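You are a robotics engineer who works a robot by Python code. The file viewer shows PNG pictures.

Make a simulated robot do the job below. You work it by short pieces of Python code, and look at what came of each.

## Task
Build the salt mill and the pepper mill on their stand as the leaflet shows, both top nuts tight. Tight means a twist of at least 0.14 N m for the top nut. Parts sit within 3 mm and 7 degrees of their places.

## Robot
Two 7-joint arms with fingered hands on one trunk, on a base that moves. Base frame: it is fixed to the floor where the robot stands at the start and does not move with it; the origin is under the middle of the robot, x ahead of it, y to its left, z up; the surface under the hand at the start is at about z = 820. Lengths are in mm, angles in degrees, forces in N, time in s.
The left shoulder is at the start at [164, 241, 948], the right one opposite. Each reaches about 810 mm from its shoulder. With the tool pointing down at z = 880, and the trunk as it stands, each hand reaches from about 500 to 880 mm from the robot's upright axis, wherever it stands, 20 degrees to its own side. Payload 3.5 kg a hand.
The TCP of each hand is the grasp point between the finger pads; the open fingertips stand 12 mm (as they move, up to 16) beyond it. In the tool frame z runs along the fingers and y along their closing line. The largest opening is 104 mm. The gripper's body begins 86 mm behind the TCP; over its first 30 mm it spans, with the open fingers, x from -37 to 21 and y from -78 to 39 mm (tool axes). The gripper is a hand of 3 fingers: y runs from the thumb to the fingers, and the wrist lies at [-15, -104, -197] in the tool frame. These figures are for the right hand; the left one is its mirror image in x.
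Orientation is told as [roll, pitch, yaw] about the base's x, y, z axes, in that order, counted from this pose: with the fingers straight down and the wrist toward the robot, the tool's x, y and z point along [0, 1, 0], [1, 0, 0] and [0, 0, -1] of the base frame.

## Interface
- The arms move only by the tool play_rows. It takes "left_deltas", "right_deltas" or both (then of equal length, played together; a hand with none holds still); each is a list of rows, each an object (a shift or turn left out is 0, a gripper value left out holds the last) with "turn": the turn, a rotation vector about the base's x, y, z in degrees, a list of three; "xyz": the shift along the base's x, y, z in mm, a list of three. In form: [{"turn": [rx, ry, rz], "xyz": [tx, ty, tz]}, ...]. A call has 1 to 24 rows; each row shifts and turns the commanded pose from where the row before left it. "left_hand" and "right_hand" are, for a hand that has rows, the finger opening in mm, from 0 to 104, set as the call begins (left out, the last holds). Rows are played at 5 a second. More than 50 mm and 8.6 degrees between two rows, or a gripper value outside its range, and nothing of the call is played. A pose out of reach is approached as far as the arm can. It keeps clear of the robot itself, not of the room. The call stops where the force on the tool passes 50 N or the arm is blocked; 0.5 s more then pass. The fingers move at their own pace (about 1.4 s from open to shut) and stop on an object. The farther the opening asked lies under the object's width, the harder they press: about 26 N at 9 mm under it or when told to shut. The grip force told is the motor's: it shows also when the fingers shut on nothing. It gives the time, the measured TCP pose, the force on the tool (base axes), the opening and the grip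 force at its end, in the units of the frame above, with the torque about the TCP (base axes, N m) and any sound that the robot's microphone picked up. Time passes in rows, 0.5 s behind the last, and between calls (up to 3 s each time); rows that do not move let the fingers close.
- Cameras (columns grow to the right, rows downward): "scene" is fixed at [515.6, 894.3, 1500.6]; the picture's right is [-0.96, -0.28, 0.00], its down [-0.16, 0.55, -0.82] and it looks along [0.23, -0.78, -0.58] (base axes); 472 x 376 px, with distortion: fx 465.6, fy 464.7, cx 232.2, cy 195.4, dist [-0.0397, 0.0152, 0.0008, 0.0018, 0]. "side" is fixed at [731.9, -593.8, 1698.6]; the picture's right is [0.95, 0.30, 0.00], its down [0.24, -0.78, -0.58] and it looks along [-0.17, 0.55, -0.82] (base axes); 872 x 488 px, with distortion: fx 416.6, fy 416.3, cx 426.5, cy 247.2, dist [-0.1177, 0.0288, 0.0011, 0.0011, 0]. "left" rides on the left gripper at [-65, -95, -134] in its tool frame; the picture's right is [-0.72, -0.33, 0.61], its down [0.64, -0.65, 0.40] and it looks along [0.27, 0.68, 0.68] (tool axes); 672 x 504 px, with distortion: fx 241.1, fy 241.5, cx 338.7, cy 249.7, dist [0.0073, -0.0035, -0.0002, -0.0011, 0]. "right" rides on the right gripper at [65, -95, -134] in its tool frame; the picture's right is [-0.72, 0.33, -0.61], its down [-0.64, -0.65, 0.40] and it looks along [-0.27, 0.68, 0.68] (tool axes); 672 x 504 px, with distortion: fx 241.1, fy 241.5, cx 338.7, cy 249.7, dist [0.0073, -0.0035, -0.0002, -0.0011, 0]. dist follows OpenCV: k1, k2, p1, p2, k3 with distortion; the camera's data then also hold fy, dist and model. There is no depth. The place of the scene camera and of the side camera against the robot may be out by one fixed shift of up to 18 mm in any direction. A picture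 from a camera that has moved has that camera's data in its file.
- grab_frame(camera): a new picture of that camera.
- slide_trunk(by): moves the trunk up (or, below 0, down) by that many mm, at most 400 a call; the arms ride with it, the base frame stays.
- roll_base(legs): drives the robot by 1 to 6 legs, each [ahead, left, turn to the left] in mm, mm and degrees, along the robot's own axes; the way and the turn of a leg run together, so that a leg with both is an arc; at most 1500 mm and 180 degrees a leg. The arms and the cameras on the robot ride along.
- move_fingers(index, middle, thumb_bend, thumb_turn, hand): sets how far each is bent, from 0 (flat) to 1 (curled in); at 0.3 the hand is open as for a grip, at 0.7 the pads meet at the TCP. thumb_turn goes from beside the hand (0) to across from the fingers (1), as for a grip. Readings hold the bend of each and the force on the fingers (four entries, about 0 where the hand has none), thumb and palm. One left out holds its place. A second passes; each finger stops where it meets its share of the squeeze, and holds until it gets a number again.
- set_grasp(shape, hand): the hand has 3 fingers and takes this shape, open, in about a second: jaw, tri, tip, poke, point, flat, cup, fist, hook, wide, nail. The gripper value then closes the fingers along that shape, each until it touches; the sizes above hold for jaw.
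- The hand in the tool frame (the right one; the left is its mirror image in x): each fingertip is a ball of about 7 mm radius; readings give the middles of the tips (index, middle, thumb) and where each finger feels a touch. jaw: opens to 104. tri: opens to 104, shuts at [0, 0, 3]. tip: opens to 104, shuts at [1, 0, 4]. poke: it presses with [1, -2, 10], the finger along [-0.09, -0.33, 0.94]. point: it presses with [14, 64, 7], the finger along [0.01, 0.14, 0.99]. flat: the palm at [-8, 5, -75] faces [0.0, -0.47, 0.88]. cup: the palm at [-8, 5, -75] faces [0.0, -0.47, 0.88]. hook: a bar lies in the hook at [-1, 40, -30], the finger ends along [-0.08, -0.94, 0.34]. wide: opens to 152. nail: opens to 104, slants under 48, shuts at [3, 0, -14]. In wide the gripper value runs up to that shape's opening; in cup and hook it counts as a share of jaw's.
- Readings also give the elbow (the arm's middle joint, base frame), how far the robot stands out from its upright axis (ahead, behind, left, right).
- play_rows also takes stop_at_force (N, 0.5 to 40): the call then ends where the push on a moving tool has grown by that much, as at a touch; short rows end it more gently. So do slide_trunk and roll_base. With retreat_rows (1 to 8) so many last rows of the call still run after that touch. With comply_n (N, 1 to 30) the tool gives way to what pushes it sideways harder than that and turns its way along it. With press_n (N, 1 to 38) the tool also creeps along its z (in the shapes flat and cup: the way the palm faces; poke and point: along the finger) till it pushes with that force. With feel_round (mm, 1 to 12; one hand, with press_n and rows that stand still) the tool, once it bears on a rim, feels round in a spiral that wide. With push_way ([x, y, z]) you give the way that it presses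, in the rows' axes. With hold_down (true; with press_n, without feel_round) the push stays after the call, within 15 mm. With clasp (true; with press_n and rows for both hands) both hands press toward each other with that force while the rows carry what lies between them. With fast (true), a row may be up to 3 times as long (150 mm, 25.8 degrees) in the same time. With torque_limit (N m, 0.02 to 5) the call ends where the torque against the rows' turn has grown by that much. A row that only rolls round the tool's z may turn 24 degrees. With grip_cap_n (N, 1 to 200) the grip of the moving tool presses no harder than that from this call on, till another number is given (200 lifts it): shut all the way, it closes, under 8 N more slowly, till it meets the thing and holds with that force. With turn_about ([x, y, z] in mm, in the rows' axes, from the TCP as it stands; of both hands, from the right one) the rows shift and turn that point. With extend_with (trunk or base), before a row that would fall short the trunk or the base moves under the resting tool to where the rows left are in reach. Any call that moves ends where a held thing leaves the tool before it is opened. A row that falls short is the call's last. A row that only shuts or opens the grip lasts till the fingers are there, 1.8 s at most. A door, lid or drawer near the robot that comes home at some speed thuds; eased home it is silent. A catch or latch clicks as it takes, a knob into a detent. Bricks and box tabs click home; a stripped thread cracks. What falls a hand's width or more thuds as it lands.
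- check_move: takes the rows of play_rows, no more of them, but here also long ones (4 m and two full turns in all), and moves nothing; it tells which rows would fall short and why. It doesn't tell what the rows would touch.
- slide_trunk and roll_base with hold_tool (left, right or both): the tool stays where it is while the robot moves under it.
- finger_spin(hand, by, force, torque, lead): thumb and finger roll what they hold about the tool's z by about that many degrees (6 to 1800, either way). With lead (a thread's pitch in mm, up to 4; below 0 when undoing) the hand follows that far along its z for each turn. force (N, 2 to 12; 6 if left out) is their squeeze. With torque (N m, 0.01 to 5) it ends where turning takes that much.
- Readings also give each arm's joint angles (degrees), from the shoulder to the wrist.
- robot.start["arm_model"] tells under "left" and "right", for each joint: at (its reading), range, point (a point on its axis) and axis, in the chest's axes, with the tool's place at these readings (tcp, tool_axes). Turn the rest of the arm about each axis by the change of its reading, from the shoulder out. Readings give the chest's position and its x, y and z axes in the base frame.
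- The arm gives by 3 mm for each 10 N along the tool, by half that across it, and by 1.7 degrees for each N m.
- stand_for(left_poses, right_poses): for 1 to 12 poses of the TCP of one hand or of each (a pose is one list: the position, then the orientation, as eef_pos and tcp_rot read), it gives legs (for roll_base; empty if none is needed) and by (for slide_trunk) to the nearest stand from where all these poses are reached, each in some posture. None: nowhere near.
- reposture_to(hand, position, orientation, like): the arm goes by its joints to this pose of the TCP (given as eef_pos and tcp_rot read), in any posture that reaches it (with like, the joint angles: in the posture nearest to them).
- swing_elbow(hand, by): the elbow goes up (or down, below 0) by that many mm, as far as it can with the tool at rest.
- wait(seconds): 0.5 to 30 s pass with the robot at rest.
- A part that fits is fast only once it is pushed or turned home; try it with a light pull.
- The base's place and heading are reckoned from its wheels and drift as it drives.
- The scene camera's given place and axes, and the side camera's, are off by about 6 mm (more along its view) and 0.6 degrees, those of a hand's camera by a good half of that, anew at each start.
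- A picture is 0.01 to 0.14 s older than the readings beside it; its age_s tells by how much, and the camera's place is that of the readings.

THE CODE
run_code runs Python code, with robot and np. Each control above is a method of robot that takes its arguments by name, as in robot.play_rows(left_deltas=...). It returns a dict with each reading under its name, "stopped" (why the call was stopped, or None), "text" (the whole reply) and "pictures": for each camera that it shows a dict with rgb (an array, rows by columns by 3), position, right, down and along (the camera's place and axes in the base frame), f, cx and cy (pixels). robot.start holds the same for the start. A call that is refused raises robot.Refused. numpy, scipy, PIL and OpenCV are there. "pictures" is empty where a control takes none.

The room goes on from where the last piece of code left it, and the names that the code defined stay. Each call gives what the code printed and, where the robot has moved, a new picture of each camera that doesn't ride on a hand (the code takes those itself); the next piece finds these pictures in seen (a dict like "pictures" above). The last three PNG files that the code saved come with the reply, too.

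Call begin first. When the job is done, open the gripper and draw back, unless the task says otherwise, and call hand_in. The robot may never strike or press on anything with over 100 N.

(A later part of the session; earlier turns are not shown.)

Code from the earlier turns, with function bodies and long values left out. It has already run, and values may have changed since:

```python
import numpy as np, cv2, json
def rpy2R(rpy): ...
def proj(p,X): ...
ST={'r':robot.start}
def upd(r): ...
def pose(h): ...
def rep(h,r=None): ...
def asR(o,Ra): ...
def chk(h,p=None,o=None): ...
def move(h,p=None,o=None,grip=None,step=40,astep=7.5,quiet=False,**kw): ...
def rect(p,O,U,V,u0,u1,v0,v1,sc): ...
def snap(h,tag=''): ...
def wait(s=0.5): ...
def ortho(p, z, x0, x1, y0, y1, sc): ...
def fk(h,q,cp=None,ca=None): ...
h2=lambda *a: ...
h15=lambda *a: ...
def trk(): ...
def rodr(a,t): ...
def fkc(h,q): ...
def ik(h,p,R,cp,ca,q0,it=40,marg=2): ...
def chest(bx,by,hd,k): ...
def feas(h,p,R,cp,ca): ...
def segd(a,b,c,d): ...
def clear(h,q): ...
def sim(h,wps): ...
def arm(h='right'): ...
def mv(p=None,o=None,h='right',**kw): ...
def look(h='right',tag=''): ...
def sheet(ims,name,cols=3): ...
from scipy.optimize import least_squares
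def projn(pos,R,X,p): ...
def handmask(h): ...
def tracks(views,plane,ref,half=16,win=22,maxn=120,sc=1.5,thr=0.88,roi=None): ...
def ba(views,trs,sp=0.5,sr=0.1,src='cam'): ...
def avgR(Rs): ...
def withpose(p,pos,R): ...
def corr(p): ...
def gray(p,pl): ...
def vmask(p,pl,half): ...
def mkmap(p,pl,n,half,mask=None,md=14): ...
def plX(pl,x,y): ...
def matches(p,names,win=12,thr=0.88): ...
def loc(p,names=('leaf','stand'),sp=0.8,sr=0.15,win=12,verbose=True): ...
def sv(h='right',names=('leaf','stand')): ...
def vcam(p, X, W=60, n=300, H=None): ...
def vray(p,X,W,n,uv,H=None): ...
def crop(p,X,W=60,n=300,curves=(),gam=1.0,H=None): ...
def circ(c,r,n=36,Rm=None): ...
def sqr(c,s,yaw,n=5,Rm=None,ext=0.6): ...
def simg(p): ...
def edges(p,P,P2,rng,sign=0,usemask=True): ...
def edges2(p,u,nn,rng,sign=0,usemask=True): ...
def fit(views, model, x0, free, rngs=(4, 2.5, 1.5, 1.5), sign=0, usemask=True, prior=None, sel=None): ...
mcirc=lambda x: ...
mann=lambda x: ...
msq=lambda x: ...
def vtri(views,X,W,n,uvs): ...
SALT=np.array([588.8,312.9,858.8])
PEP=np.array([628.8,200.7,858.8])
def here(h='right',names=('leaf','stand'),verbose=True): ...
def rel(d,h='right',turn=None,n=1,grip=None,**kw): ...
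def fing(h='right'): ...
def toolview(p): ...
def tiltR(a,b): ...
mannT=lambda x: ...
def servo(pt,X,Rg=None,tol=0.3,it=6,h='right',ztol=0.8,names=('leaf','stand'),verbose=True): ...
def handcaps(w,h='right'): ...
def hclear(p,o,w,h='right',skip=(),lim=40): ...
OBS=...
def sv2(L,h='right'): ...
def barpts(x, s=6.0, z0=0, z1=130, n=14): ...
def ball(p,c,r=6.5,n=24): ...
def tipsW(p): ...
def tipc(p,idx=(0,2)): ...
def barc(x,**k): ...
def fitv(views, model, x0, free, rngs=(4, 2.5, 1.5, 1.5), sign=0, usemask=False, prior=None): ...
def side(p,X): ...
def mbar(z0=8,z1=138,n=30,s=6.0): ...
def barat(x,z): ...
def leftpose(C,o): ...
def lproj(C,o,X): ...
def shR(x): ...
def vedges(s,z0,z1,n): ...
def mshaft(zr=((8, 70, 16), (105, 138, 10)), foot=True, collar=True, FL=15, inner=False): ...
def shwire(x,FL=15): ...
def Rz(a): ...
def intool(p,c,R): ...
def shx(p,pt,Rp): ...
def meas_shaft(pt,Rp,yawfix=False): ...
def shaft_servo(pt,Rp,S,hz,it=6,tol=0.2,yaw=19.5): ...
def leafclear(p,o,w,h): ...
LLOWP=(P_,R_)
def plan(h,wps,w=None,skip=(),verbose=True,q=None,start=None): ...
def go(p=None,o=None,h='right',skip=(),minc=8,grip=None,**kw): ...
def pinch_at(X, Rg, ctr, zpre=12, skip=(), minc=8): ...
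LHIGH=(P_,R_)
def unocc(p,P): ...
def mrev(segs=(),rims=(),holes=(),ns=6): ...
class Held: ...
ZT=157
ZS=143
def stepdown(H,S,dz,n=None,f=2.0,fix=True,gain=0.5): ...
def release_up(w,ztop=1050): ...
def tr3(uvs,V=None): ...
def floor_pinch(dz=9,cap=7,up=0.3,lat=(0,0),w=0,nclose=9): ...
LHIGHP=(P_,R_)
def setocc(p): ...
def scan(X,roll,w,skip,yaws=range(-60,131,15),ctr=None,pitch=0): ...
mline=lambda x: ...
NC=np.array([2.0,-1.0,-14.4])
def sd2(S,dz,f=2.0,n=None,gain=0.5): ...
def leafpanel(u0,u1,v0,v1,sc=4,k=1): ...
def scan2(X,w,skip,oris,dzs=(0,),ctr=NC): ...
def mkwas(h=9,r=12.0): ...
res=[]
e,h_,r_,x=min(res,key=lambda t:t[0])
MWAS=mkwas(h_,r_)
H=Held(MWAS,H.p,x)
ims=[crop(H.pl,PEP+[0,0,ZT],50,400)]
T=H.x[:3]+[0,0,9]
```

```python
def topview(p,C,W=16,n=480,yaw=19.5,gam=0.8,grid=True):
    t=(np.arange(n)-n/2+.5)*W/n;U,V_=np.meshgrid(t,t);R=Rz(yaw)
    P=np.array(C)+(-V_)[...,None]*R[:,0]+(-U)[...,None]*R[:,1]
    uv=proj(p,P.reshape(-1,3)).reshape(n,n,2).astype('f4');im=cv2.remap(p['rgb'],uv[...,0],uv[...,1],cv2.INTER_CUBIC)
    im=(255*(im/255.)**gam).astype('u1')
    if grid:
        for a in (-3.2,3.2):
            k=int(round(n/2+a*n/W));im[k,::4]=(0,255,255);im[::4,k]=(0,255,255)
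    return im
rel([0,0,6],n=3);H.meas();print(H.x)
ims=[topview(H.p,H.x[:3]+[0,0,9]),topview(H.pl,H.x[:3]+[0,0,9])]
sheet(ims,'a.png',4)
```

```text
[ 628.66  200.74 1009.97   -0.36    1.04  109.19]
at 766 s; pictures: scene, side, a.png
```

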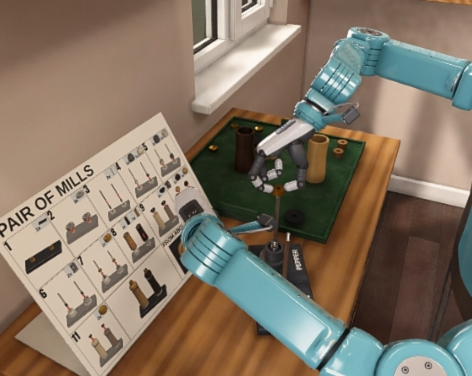

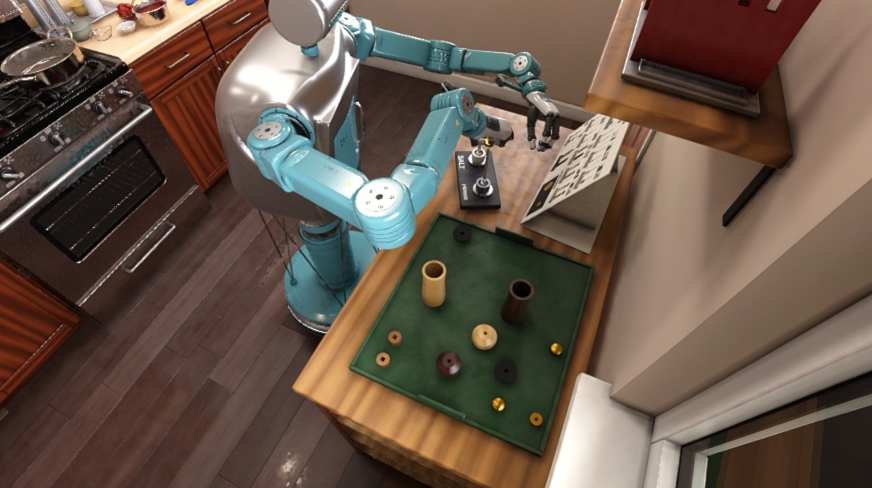

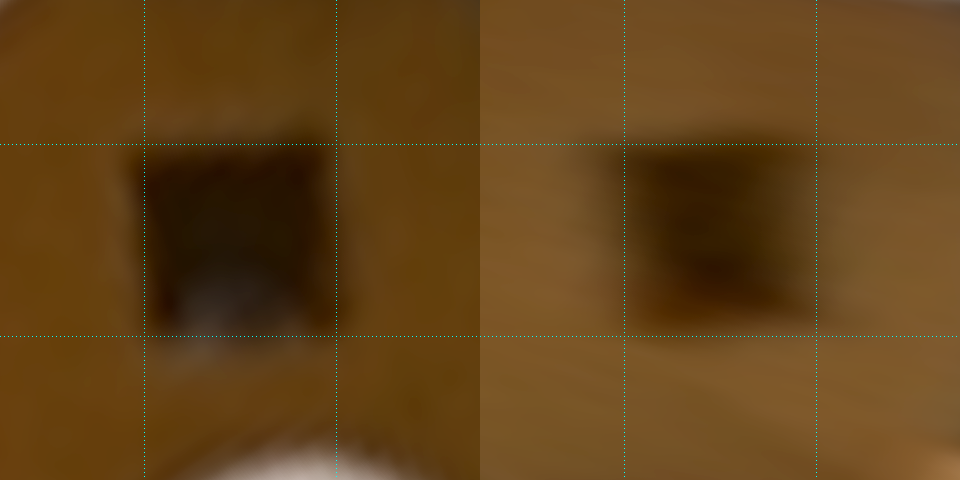

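```python
from scipy.special import erf
def holefit(p,C,y0=19.5,s0=6.4,W=12):
    n=48;t=(np.arange(n)-n/2+.5)*W/n;U,V_=np.meshgrid(t,t);P=np.array(C)+np.stack([U,V_,0*U],-1)
    uv=proj(p,P.reshape(-1,3)).reshape(n,n,2).astype('f4');g=cv2.remap(p['rgb'],uv[...,0],uv[...,1],cv2.INTER_CUBIC).astype(float)[...,:2].mean(-1)
    m=np.hypot(U,V_)<W/2
    def f(x):
        c,s=np.cos(np.radians(x[2])),np.sin(np.radians(x[2]));a=c*(U-x[0])+s*(V_-x[1]);b=-s*(U-x[0])+c*(V_-x[1])
        M=(0.5+0.5*erf((x[3]/2-abs(a))/x[4]))*(0.5+0.5*erf((x[3]/2-abs(b))/x[4]))
        A=np.c_[M[m],np.ones(m.sum()),U[m],V_[m]];co=np.linalg.lstsq(A,g[m],rcond=None)[0];return A@co-g[m]
    sol=min((least_squares(f,[0,0,y,s0,0.6],loss='soft_l1',f_scale=4) for y in (y0,y0+30,y0-30)),key=lambda s:s.cost);x=sol.x
    return np.array([C[0]+x[0],C[1]+x[1],(x[2]-y0+45)%90-45+y0,x[3],x[4],np.sqrt(np.mean(sol.fun**2))])
def turnheld(H,deg):
    p0_,R0_=pose('right');v=R0_@H.pt;return rel(v-Rz(deg)@v,turn=[0,0,deg],n=max(1,int(abs(deg)//2)))
print(holefit(H.p,H.x[:3]+[0,0,9]),holefit(H.pl,H.x[:3]+[0,0,9]))
turnheld(H,-4.5);H.meas();print(H.x)
print(holefit(H.p,H.x[:3]+[0,0,9]),holefit(H.pl,H.x[:3]+[0,0,9]));rep('right')
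sheet([topview(H.p,H.x[:3]+[0,0,9]),topview(H.pl,H.x[:3]+[0,0,9])],'a.png',4)
```

```text
[628.65 200.85  24.17   6.41   0.69   2.83] [628.76 201.05  25.33   6.1    1.1    4.09]
[ 629.29  200.71 1010.45   -0.97    0.81  104.56]
[629.15 200.76  21.62   6.51   0.69   2.33] [629.34 200.94  20.57   6.13   1.17   3.74]
t=767.6 right pos=[630.0, 203.0, 1005.1] rot=[21.5, -1.0, 17.5] F=[0.9, -0.5, -0.4] T=[0.0, 0.02, -0.01] w=18.1 gf=5.9 stop=None
at 768 s; pictures: scene, side, a.png
```

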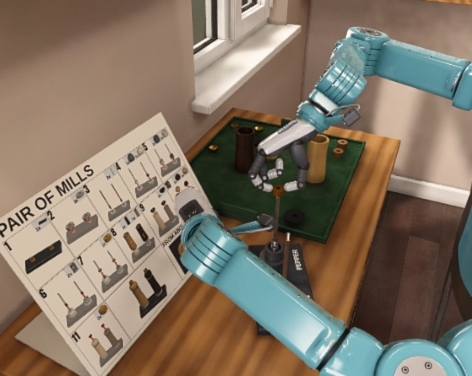

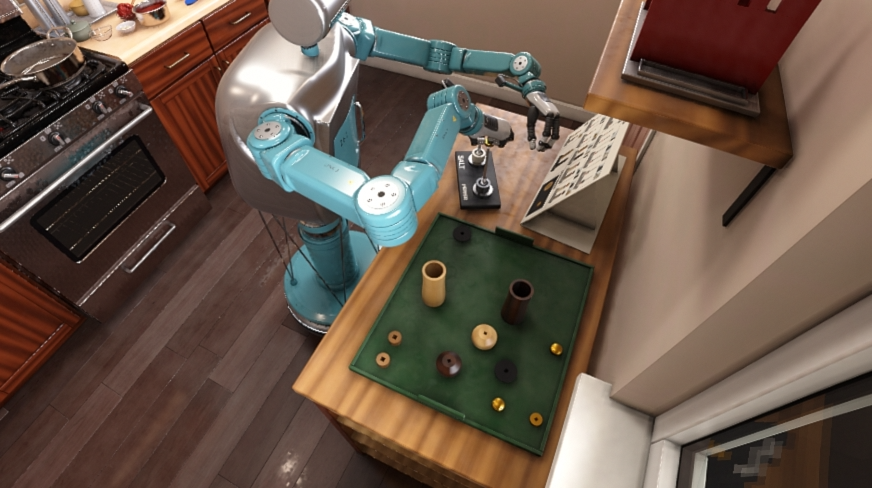

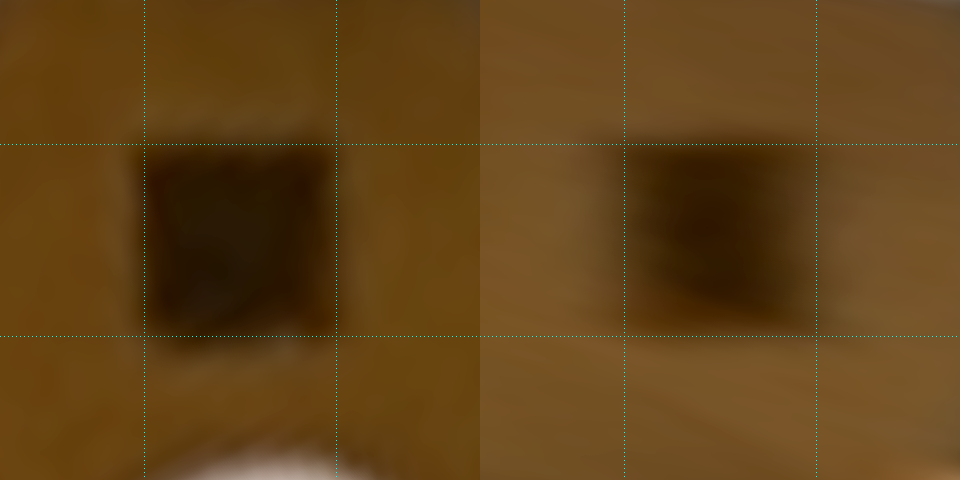

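```python
MWAS0=mrev([(11.75,0,11.75,9,'l')],[(11.75,0,'front','l'),(11.75,9,'all','r'),(11.75,9,'back','l'),(11.75,9,'front','l')])
turnheld(H,-1.2);H.model=MWAS0;H.sq=False;H.meas()
ims=[]
for dz in (4,3,3,4,6):
    ok=stepdown(H,PEP,dz,gain=0.6)
    ims.append(crop(H.pl,PEP+[0,0,ZS+4],50,380))
    if not ok:break
sheet(ims,'a.png',5)
```

```text
z 147.0 xy err [0.54 0.25] lean/yaw [  0.12   1.71 103.58] slip [-0.18 -0.06  0.1 ] F [0.2, 0.4, -0.4] gf 6.1 
z 144.5 xy err [0.36 0.2 ] lean/yaw [  0.39   0.98 103.57] slip [-0.06  0.08 -0.22] F [-0.4, 0.1, -1.0] gf 5.9 
z 141.1 xy err [-0.69 -0.14] lean/yaw [ -0.47   1.38 103.57] slip [ 0.07 -0.07  0.17] F [-0.9, 0.5, -0.2] gf 5.5 
z 138.2 xy err [0.24 0.02] lean/yaw [ -0.65   2.22 103.57] slip [ 0.03  0.01 -0.09] F [-0.3, -0.3, -0.3] gf 6.0 
z 131.4 xy err [ 0.27 -0.22] lean/yaw [  0.22   0.84 103.57] slip [-0.13  0.16 -0.12] F [-0.8, -0.6, -0.1] gf 6.0
at 775 s; pictures: scene, side, a.png
```

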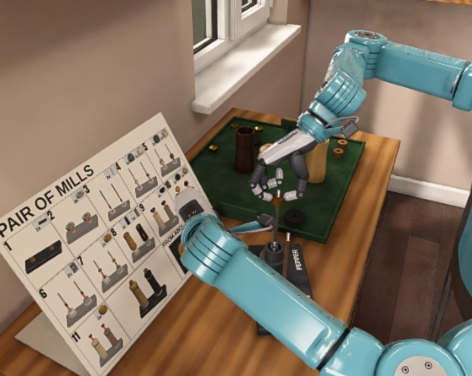

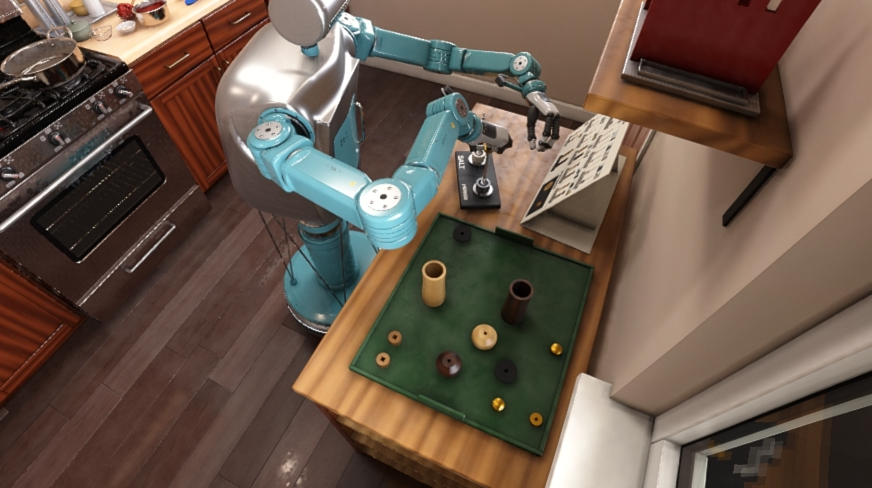

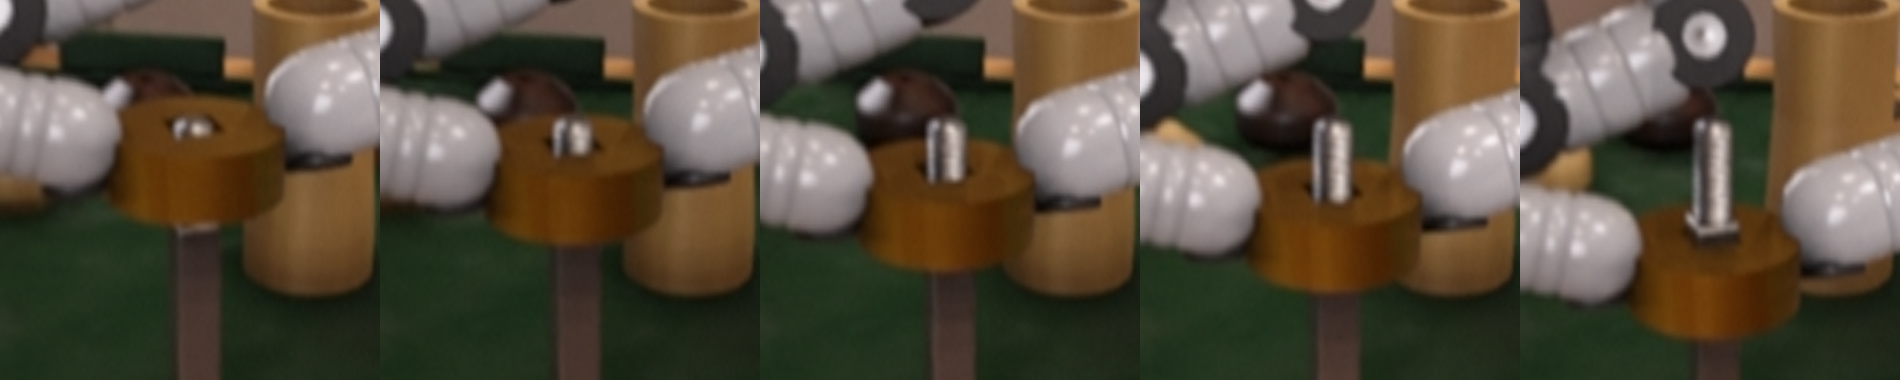

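```python
ims=[]
for dz in (12,20,20,20,14,6,3):
    ok=stepdown(H,PEP,dz,n=max(3,int(dz//4)),f=2.5,gain=0.3)
    ims.append(crop(H.pl,H.x[:3]+[0,0,0],70,380,gam=.8))
    if not ok or H.x[2]-PEP[2]<38:break
fing()
sheet(ims,'a.png',4)
```

```text
z 119.4 xy err [ 0.28 -0.17] lean/yaw [  0.58   1.83 103.55] slip [-0.05 -0.14  0.13] F [-0.4, 0.1, -0.4] gf 5.8 
z 99.5 xy err [ 0.26 -0.26] lean/yaw [  1.12   2.47 103.56] slip [-0.05 -0.03 -0.05] F [-0.3, 0.4, -0.3] gf 6.2 
z 80.4 xy err [ 0.24 -0.4 ] lean/yaw [  2.29   2.11 103.57] slip [-0.04  0.06 -0.06] F [0.8, -1.2, -0.1] gf 5.6 
z 60.4 xy err [ 0.24 -0.42] lean/yaw [ -1.87   1.85 103.57] slip [ 0.17 -0.05  0.2 ] F [-0.6, 0.5, 0.2] gf 6.4 
z 46.4 xy err [ 0.05 -0.35] lean/yaw [ -1.83   2.7  103.58] slip [ 0.01  0.01 -0.12] F [0.2, -1.1, 1.3] gf 6.2 
z 40.1 xy err [ 0.   -0.47] lean/yaw [  1.05   1.33 103.58] slip [-0.19  0.12 -0.17] F [-0.2, 0.0, -0.8] gf 5.9 
z 38.4 xy err [ 0.12 -0.35] lean/yaw [ -0.54   1.72 103.58] slip [ 0.11 -0.02  0.34] F [-0.6, 0.1, 1.6] gf 6.5 
w 18.2 gf 6.1 ff [7.9, 0.0, 0.0, 0.0, 8.0, 0.0] tips [[2.2, 15.6, -13.4], [-8.1, -3.3, -59.3], [2.3, -18.7, -14.9]] ['right_touch: [[2.9, 11.2, -11.7], -, [0.4, -13.2, -10.7]]']
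at 787 s; pictures: scene, side, a.png
```

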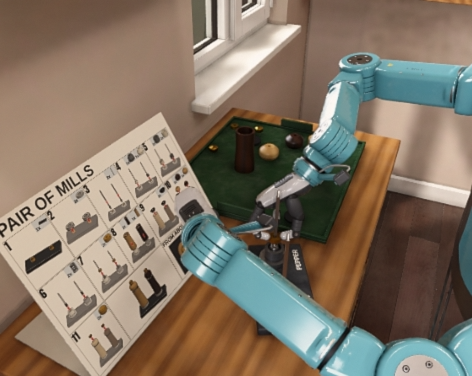

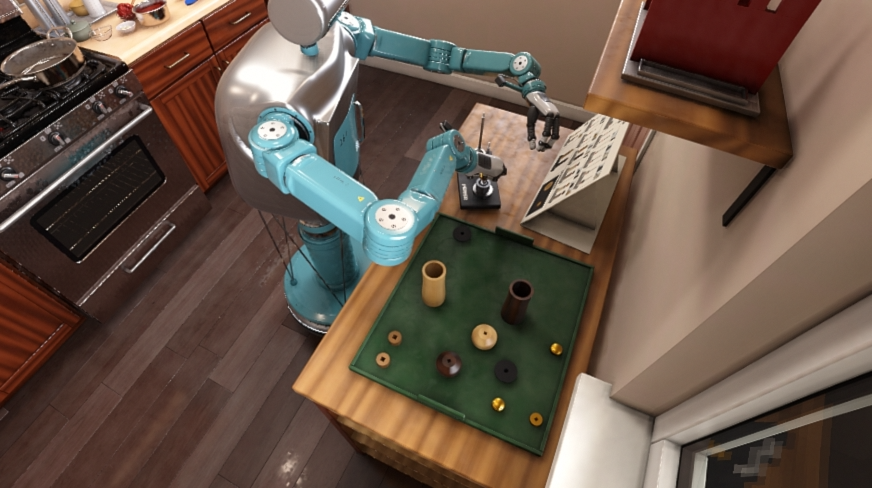

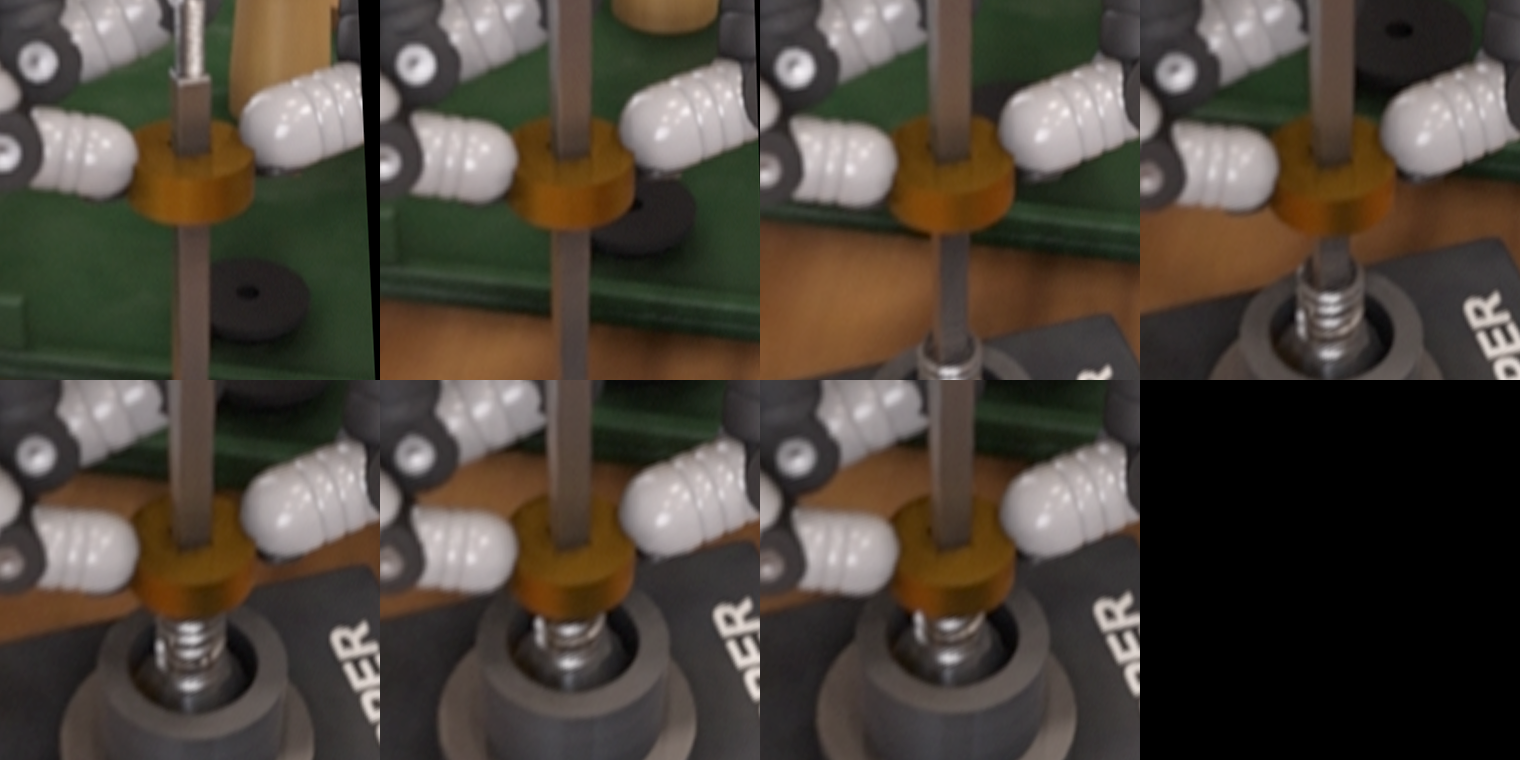

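```python
release_up(36,1040)
go([640,110,1050],[21,-2,0])
go(*LLOWP,h='left')
q=here('left');setocc(here(verbose=False))
x,e,n=fitv([q],MWAS0,np.r_[PEP+[0,0,38],0,0,0],[2],rngs=(4,2.5,1.5));print(x[:3]-PEP,e,n)
sheet([crop(q,PEP+[0,0,25],70,600,gam=.7),crop(q,PEP+[0,0,25],70,600,[circ(PEP+[0,0,z],r) for z,r in((20,19),(x[2]-PEP[2],11.75),(x[2]-PEP[2]+9,11.75),(-3.8,27))],gam=.7),q['rgb']],'a.png',3)
```

```text
w 37.0 gf 0.1 ff [0.0, 0.1, 0.0, 0.0, 0.1, 0.0] tips [[1.9, 25.6, -14.2], [-9.2, -4.3, -47.2], [1.9, -25.7, -14.9]] []
t=791.4 right pos=[629.1, 200.4, 1040.4] rot=[21.6, -1.0, 16.6] F=[-0.8, 0.1, -0.2] T=[-0.01, 0.01, -0.01] w=37.0 gf=0.1 stop=None
go right [642.7, 109.0, 1049.9] [21.0, -2.0, -0.3] F=[0.2, 0.1, -0.1] clr=23 elbow=[494.0, -250.7, 1182.9] w=37.0
go left [722.8, 303.4, 870.0] [-30.1, -25.2, -37.8] F=[-0.3, -0.4, -0.6] clr=45 elbow=[384.6, 523.1, 976.8] w=10.3
loc {'leaf': (46, 0.12), 'stand': (7, 0.14)} tcp [722.32 302.82 871.03] rpy [-30.14 -25.03 -37.8 ] d [-0.38 -1.4   0.78]
[ 0.    0.   38.38] 0.48 46
at 795 s; pictures: scene, side
```

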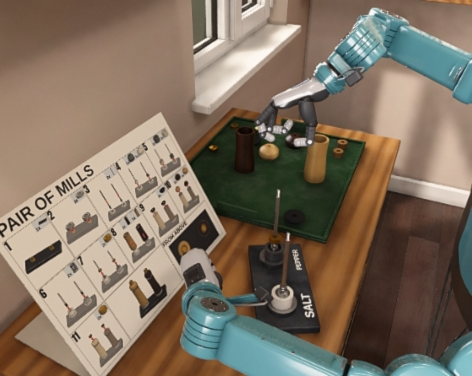

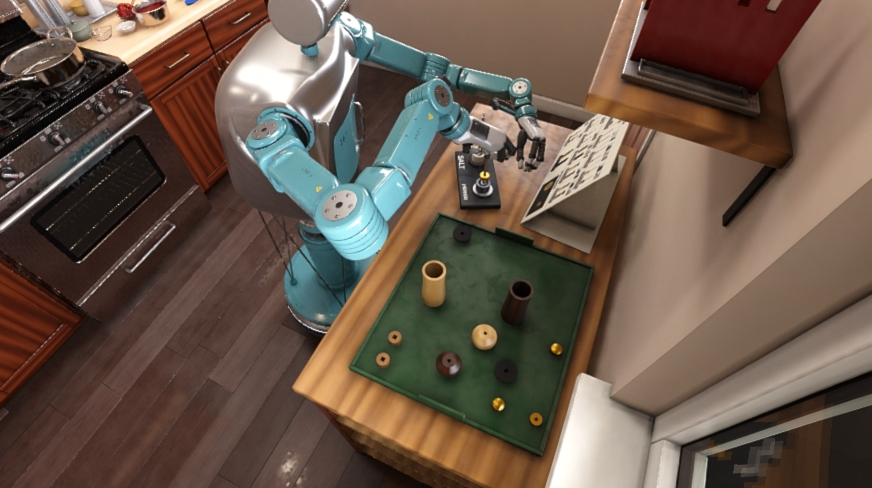

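```python
sheet([crop(q,PEP+[0,0,25],70,600,gam=.7),crop(q,PEP+[0,0,25],70,600,[circ(PEP+[0,0,z],r) for z,r in((20,19),(x[2]-PEP[2],11.75),(x[2]-PEP[2]+9,11.75),(-3.8,27))],gam=.7),crop(q,SALT+[0,0,25],70,600,gam=.7)],'a.png',3)
print('wash2');scan2([867,-349,836],36,('wash2',),[[21,-2,y] for y in(-90,-80,-70,-60,-50,-40,-30)],dzs=(0,))
```

```text
wash2
0 [21, -2, -90] ik 0 [ 88  37 -95  25  53 -60 112] elb [ 517 -199 1067] {} {'bodyD': 36} leaf 308
0 [21, -2, -80] ik 0 [ 88  45 -97  38  52 -56 110] elb [ 499 -239 1074] {'sill7': (19, 0), 'sill8': (18, 0)} {} leaf 313
0 [21, -2, -70] ik 0 [ 88  50 -97  44  54 -49 102] elb [ 486 -261 1078] {'sill6': (19, 0), 'sill7': (15, 0), 'sill8': (15, 0), 'sill9': (18, 0)} {} leaf 322
0 [21, -2, -60] ik 0 [ 88  54 -98  46  58 -41  91] elb [ 476 -274 1081] {'sill6': (15, 0), 'sill7': (12, 0), 'sill8': (13, 0), 'sill9': (14, 1), 'sill10': (18, 1)} {} leaf 333
0 [21, -2, -50] ik 0 [ 88  55 -98  44  69 -34  74] elb [ 470 -281 1081] {'nut2': (18, 5), 'sill5': (17, 0), 'sill6': (11, 0), 'sill7': (10, 0), 'sill8': (8, 1), 'sill9': (11, 1), 'sill10': (16, 1)} {} leaf 346
0 [21, -2, -40] ik 0 [ 87  55 -96  39  87 -29  48] elb [ 469 -281 1078] {'nut2': (14, 5), 'sill5': (13, 0), 'sill6': (9, 0), 'sill7': (6, 1), 'sill8': (5, 1), 'sill9': (10, 1), 'sill10': (17, 1)} {} leaf 359
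0 [21, -2, -30] ik 0 [ 84  52 -90  27 110 -32  13] elb [ 479 -266 1068] {'nut2': (11, 5), 'sill4': (17, 0), 'sill5': (11, 0), 'sill6': (5, 1), 'sill7': (2, 1), 'sill8': (4, 1), 'sill9': (11, 1), 'sill10': (14, 3)} {} leaf 374
at 795 s; pictures: a.png
```

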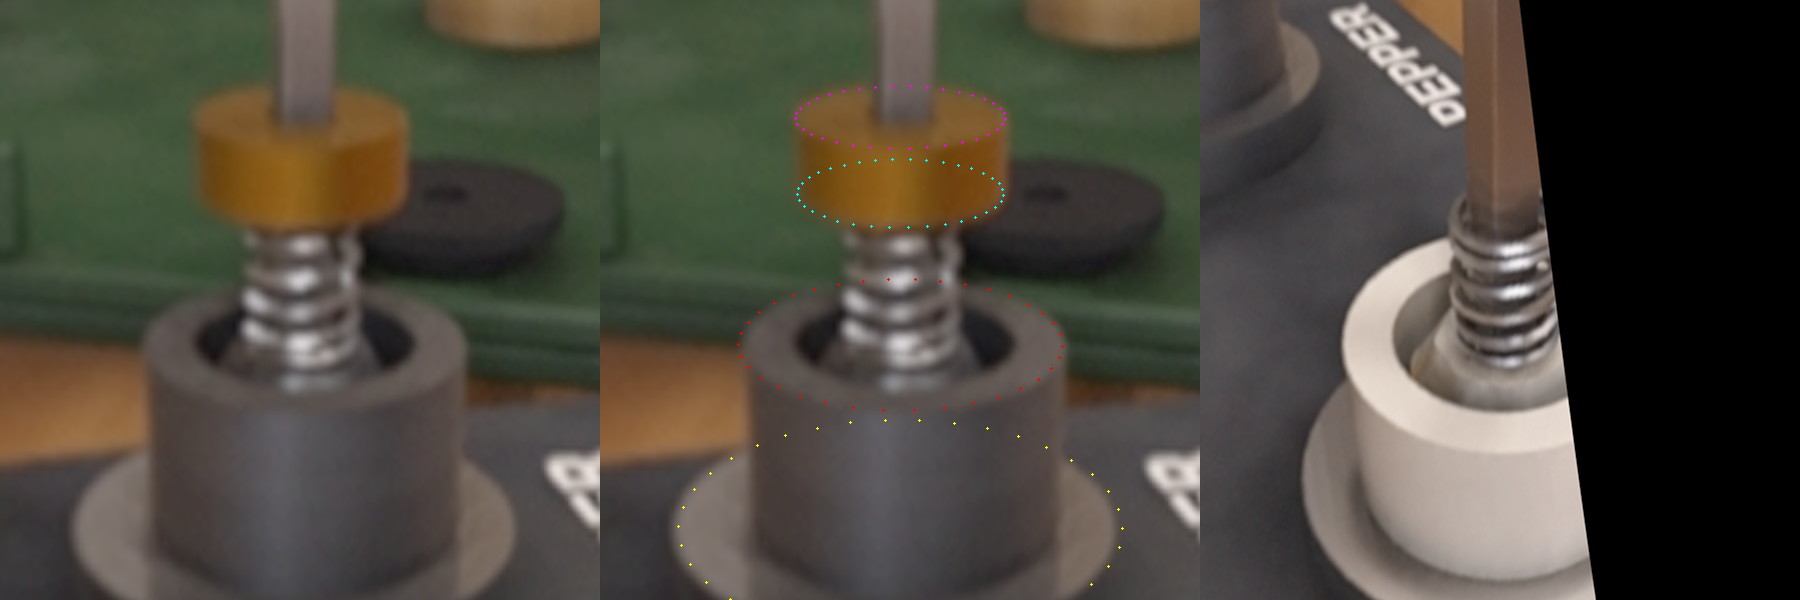

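```python
go(*LHIGHP,h='left');go(*LHIGH,h='left')
Rg=rpy2R([21,-2,-75]);XW2=np.array([867,-349,828.3])
go([740,-80,1050],[21,-2,-40],grip=36)
go([830,-290,1000],Rg)
VW=[]
for P_ in ([840,-305,930],[845,-315,885],[850,-340,885]):
    go(P_,Rg);sv2(VW)
sheet([crop(p,XW2+[0,0,8],50,450,gam=.7) for p in VW]+[VW[-1]['rgb']],'a.png',2)
```

```text
go left [743.8, 274.1, 975.7] [-29.6, -24.8, -32.3] F=[-0.4, 0.1, 0.7] clr=43 elbow=[401.4, 531.9, 1022.4] w=10.3
go left [701.7, 361.7, 970.0] [-29.7, -25.5, -27.9] F=[-0.3, 0.3, -1.1] clr=59 elbow=[339.9, 596.0, 1012.1] w=10.3
go right [738.5, -80.4, 1049.2] [21.2, -1.5, -39.9] F=[0.0, -0.6, 0.1] clr=93 elbow=[448.0, -303.6, 1162.8] w=37.0
go right [828.8, -289.1, 1000.7] [20.6, -2.3, -75.0] F=[-0.3, 0.3, 0.0] clr=66 elbow=[458.2, -297.8, 1149.9] w=37.0
go right [839.4, -305.4, 928.2] [21.1, -2.2, -75.1] F=[0.9, -0.3, -0.6] clr=52 elbow=[458.0, -297.7, 1124.5] w=37.0
go right [846.3, -314.3, 886.4] [21.1, -1.9, -75.2] F=[1.0, -0.4, 0.5] clr=31 elbow=[463.7, -289.4, 1105.4] w=37.0
go right [850.9, -340.5, 884.6] [21.0, -1.7, -74.7] F=[0.0, 0.2, -0.1] clr=31 elbow=[465.6, -293.4, 1108.6] w=37.0
at 805 s; pictures: scene, side, a.png
```

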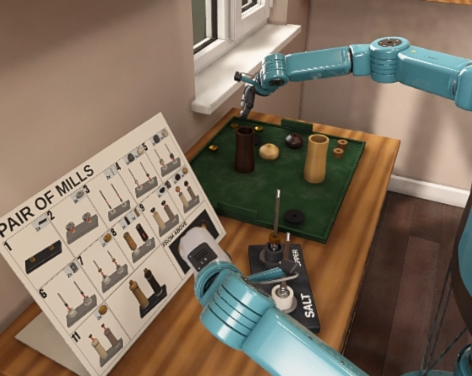

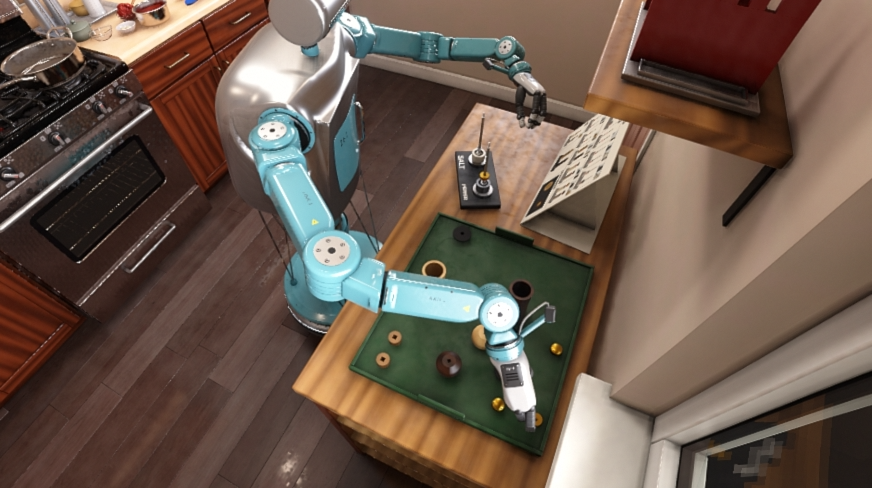

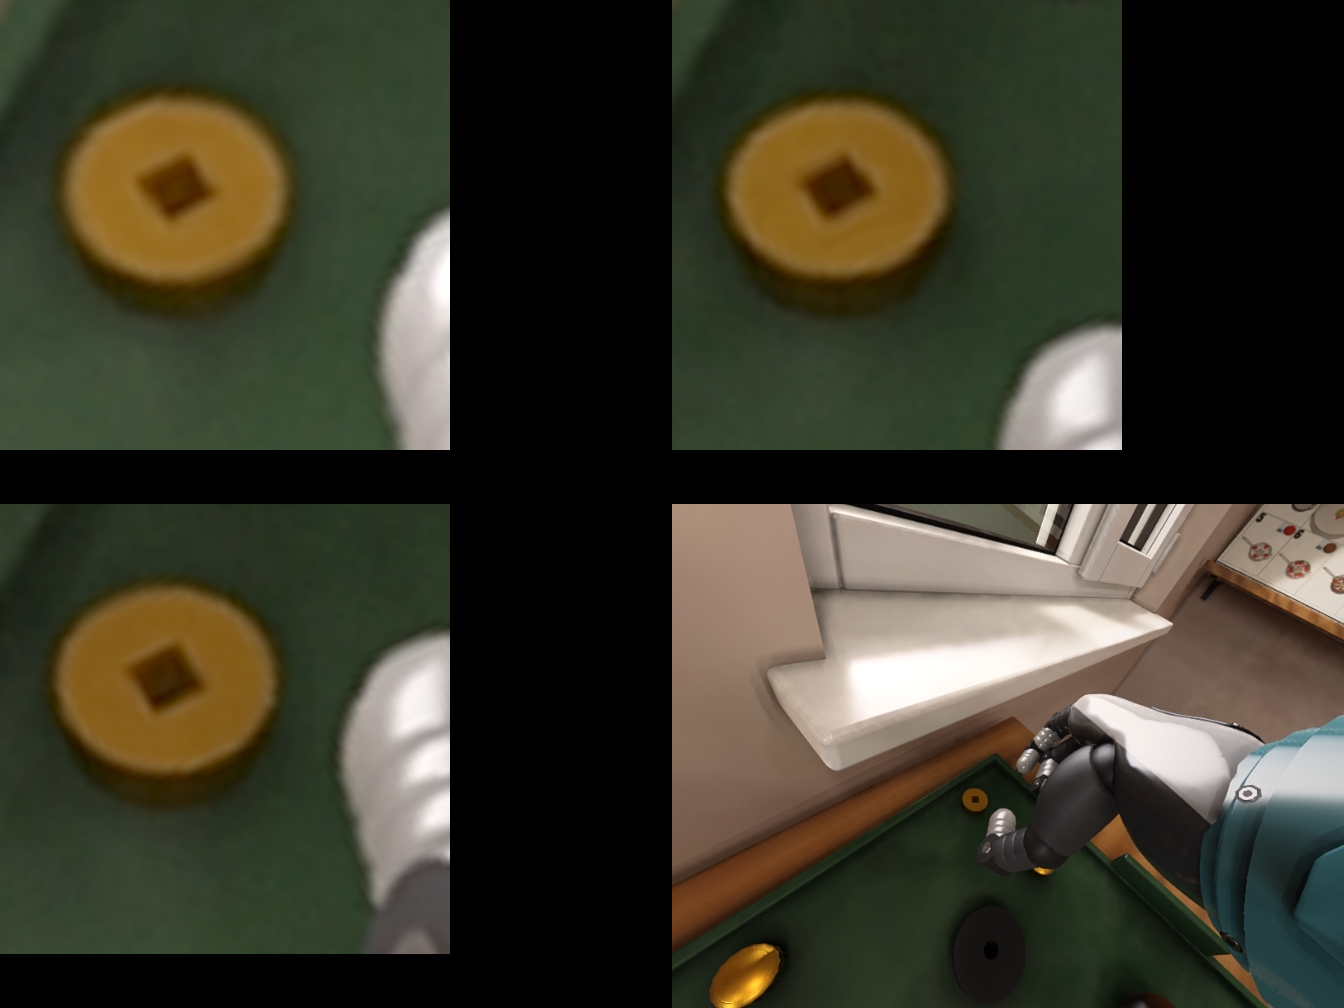

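```python
x,e,n=fit(VW,mcirc,[873,-352,837.3,11.75],[0,1,2,3],rngs=(8,6,4,2.5,1.5),usemask=False);print(x,e,n)
for p in VW:
    xx,e,n=fit([p],mcirc,[*x[:2],837.3,x[3]],[0,1,3],rngs=(2.5,1.5),usemask=False);print(xx,holefit(p,xx[:3],45))
def mapview(p,C,W=200,n=800,gam=.7,marks=()):
    im=topview(p,C,W,n,0,gam,False)
    for k in range(-5,6):
        cv2.line(im,(n//2+int(k*20*n/W),0),(n//2+int(k*20*n/W),8),(255,255,0),1);cv2.line(im,(0,n//2+int(k*20*n/W)),(8,n//2+int(k*20*n/W)),(255,255,0),1)
    for M in marks:
        for m in M:cv2.circle(im,(int(n/2-(m[1]-C[1])*n/W),int(n/2-(m[0]-C[0])*n/W)),1,(255,0,0),-1)
    return im
C_=np.r_[x[:2],836.6]
sheet([mapview(p,C_,marks=[circ(C_,30),circ(C_,50)]) for p in VW[:2]],'a.png',2)
```

```text
[ 876.87 -358.5   827.94   12.79] 0.21171438142009394 108
[ 876.98 -358.64  837.3    10.89] [1287.1   917.03   25.85 2185.04   37.66    9.28]
[ 879.4  -359.61  837.3    12.17] [ 894.94 -354.64   86.41   36.51   14.85    8.46]
[ 875.08 -352.93  837.3    12.03] [ 875.09 -352.93   47.17    6.7     0.78    2.84]
at 805 s; pictures: a.png
```

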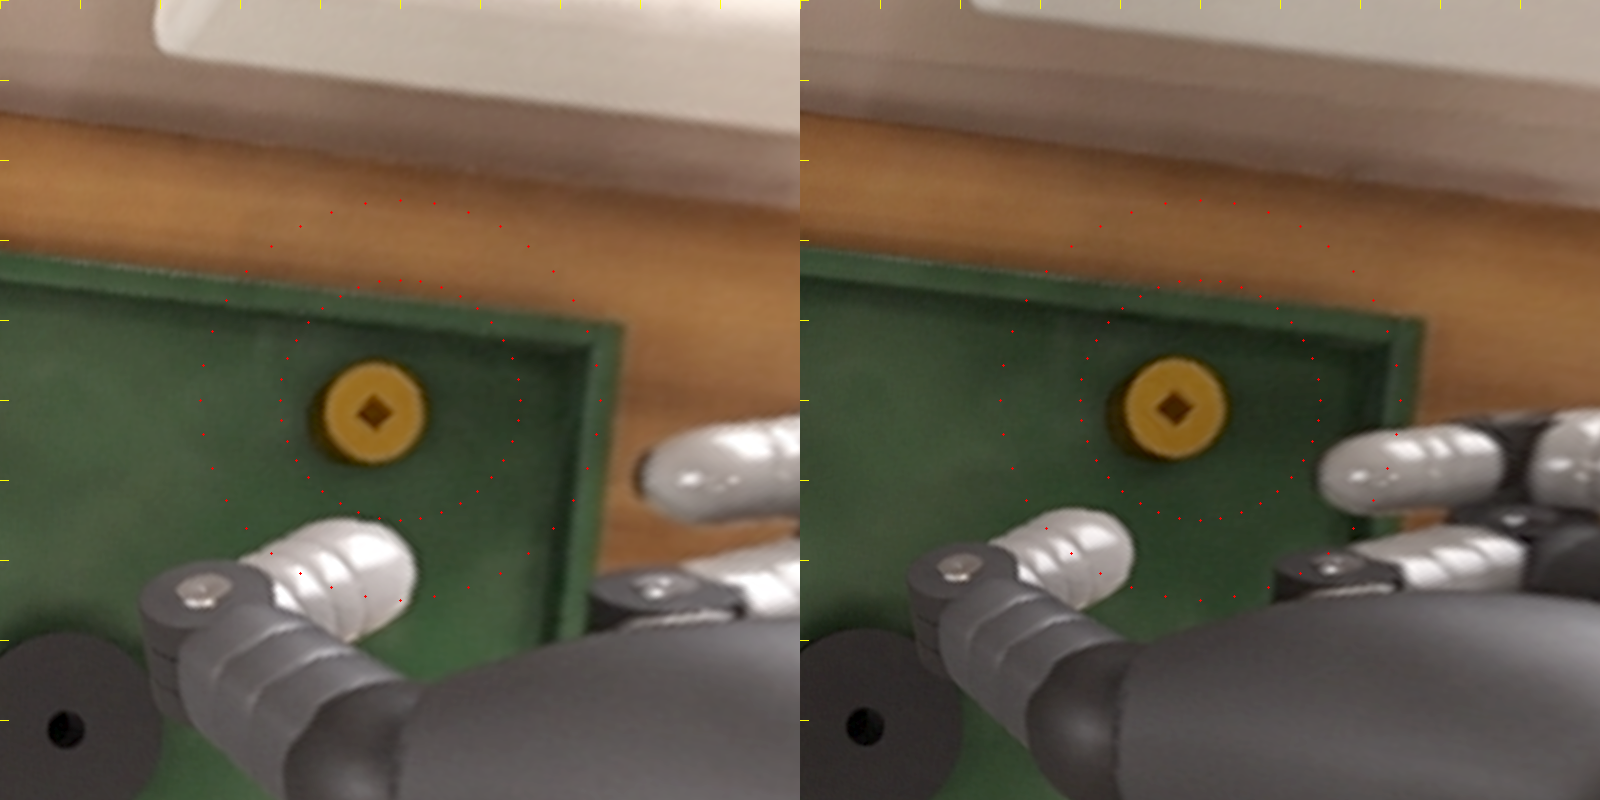

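```python
OBS['wash2']=(874.3,-352.3,838,12)
for p in VW:
    xx,e,n=fit([p],mcirc,[874.5,-352.3,837.3,12],[0,1,3],rngs=(4,2.5,1.5),usemask=False);print(xx,holefit(p,xx[:3],45))
scan2([874.3,-352.3,836],31,('wash2',),[[21,-2,y] for y in(-100,-95,-90)],dzs=(0,-40,-80))
print('salt')
for z in (1020,900):scan2([*SALT[:2],z],20,('salt',),[[21,-2,y] for y in(-40,-33,-25)],dzs=(0,-80,100))
```

```text
[ 873.59 -351.65  837.3    12.19] [ 873.39 -351.64   49.32    6.65    0.9     2.83]
[ 874.65 -351.76  837.3    12.24] [ 874.61 -351.73   48.48    6.68    0.92    2.98]
[ 875.19 -353.02  837.3    12.22] [ 875.08 -352.92   47.19    6.7     0.78    2.83]
0 [21, -2, -100] ik 19 [  90   35 -107   24   61  -65  122] elb [ 522 -190 1069] {'sill8': (19, 0)} {'bodyD': 25} leaf 295
0 [21, -2, -95] ik 11 [  90   35 -109   23   64  -61  118] elb [ 522 -191 1070] {'sill7': (19, 0), 'sill8': (17, 0), 'sill9': (18, 0)} {'bodyD': 31} leaf 302
0 [21, -2, -90] ik 2 [ 87  31 -92  11  54 -56 105] elb [ 528 -167 1060] {'sill7': (17, 0), 'sill8': (15, 0), 'sill9': (16, 0)} {'bodyL': 39, 'bodyD': 37} leaf 310
-40 [21, -2, -100] ik 12 [  94   35 -104   24   59  -69  118] elb [ 526 -190 1088] {'sill8': (19, 0)} {} leaf 295
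-40 [21, -2, -95] ik 2 [ 91  30 -92  11  52 -63 107] elb [ 533 -164 1080] {'sill7': (19, 0), 'sill8': (17, 0), 'sill9': (18, 0)} {} leaf 302
-40 [21, -2, -90] ik 0 [ 92  38 -93  26  51 -64 109] elb [ 520 -203 1085] {'sill7': (17, 0), 'sill8': (15, 0), 'sill9': (16, 0)} {} leaf 310
-80 [21, -2, -100] ik 6 [ 96  33 -95  17  52 -71 111] elb [ 532 -175 1102] {'sill8': (19, 0)} {} leaf 295
-80 [21, -2, -95] ik 0 [ 96  35 -92  22  51 -70 108] elb [ 528 -189 1103] {'sill7': (19, 0), 'sill8': (17, 0), 'sill9': (18, 0)} {} leaf 302
-80 [21, -2, -90] ik 0 [ 96  42 -93  32  51 -69 108] elb [ 515 -219 1106] {'sill7': (17, 0), 'sill8': (15, 0), 'sill9': (16, 0)} {} leaf 310
salt
0 [21, -2, -40] ik 0 [ 115  -11  -93   87   66 -108  149] elb [ 508   47 1197] {} {} leaf 226
0 [21, -2, -33] ik 0 [ 114   -8  -92   92   63 -106  144] elb [ 516   32 1192] {} {} leaf 227
0 [21, -2, -25] ik 0 [ 108   -4  -86   96   55 -106  135] elb [ 527   15 1164] {} {} leaf 227
-80 [21, -2, -40] ik 0 [ 126  -11  -89   82   74 -109  143] elb [ 490   43 1249] {} {} leaf 226
-80 [21, -2, -33] ik 0 [ 124   -8  -87   87   71 -107  138] elb [ 500   29 1244] {} {} leaf 227
-80 [21, -2, -25] ik 0 [ 122   -4  -85   91   68 -104  132] elb [ 510   12 1235] {} {} leaf 227
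100 [21, -2, -40] ik 0 [  98  -11  -96   87   50 -109  151] elb [ 515   49 1108] {} {} leaf 226
100 [21, -2, -33] ik 0 [  95   -8  -94   92   45 -107  144] elb [ 521   33 1097] {} {} leaf 227
100 [21, -2, -25] ik 0 [  95   -4  -94   96   43 -103  139] elb [ 528   15 1096] {} {} leaf 227
0 [21, -2, -40] ik 0 [  95  -11  -96   87   47 -108  151] elb [ 513   49 1091] {} {} leaf 166
0 [21, -2, -33] ik 0 [  93   -8  -95   91   42 -106  145] elb [ 519   33 1083] {} {} leaf 167
0 [21, -2, -25] ik 0 [  93   -4  -95   96   40 -101  139] elb [ 526   15 1083] {} {} leaf 167
-80 [21, -2, -40] ik 0 [ 110  -11  -95   88   62 -107  151] elb [ 512   49 1169] {} {} leaf 166
-80 [21, -2, -33] ik 0 [ 105   -8  -91   93   54 -108  144] elb [ 522   33 1145] {} {} leaf 167
-80 [21, -2, -25] ik 0 [ 103   -4  -89   97   50 -105  137] elb [ 530   15 1136] {} {} leaf 167
100 [21, -2, -40] ik 0 [  80  -12 -101   78   33 -102  150] elb [ 493   50 1020] {} {} leaf 166
100 [21, -2, -33] ik 0 [  81   -9 -102   83   32  -98  146] elb [ 501   35 1021] {} {} leaf 167
100 [21, -2, -25] ik 0 [  82   -5 -103   88   29  -94  141] elb [ 509   17 1023] {} {} leaf 167
at 805 s; pictures: none, as the robot has not moved
```

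```python
go([850,-330,930],Rg,grip=32)
upd(robot.slide_trunk(by=-50,hold_tool='both'));print(ST['r']['chest position'])
Rg=rpy2R([21,-2,-86]);XW2=np.array([874.6,-352.0,828.3])
go(np.r_[XW2[:2],880]-Rg@NC,Rg,skip=('wash2',))
go(np.r_[XW2[:2]+[0,1],850]-Rg@NC,Rg,skip=('wash2',),step=6,stop_at_force=3)
wait(0.5);p=corr(snap('right'));fing()
xx,e,n=fit([p],mcirc,[*XW2[:2],837.3,12.1],[0,1],rngs=(4,2.5,1.5),usemask=False);hf=holefit(p,xx[:3],45);pc=p['tv']+p['Rv']@NC;print(xx,hf,pc)
sheet([crop(p,xx[:3],130,600,gam=.7)],'a.png',4)
```

```text
go right [847.3, -330.3, 929.4] [20.5, -1.8, -75.1] F=[-0.3, -0.3, -0.7] clr=37 elbow=[467.7, -295.5, 1125.9] w=31.2
[201.8, 150.7, 1083.4]
go right [879.0, -354.0, 865.3] [21.2, -2.3, -86.0] F=[-0.6, 0.5, -0.5] clr=13 elbow=[504.8, -259.5, 1065.5] w=31.9
go right [877.3, -351.7, 837.0] [21.2, -1.9, -86.0] F=[-0.1, -0.2, -0.2] clr=12 elbow=[509.1, -256.7, 1048.5] w=31.9
w 31.9 gf 0.1 ff [0.1, 0.1, 0.0, 0.0, 0.0, 0.0] tips [[1.5, 23.9, -14.1], [-8.6, -3.0, -46.8], [1.4, -23.7, -14.8]] []
[ 873.75 -352.92  837.3    12.1 ] [ 873.87 -352.89   46.52    6.5     0.54    4.52] [ 873.55 -350.27  851.  ]
at 810 s; pictures: scene, side, a.png
```

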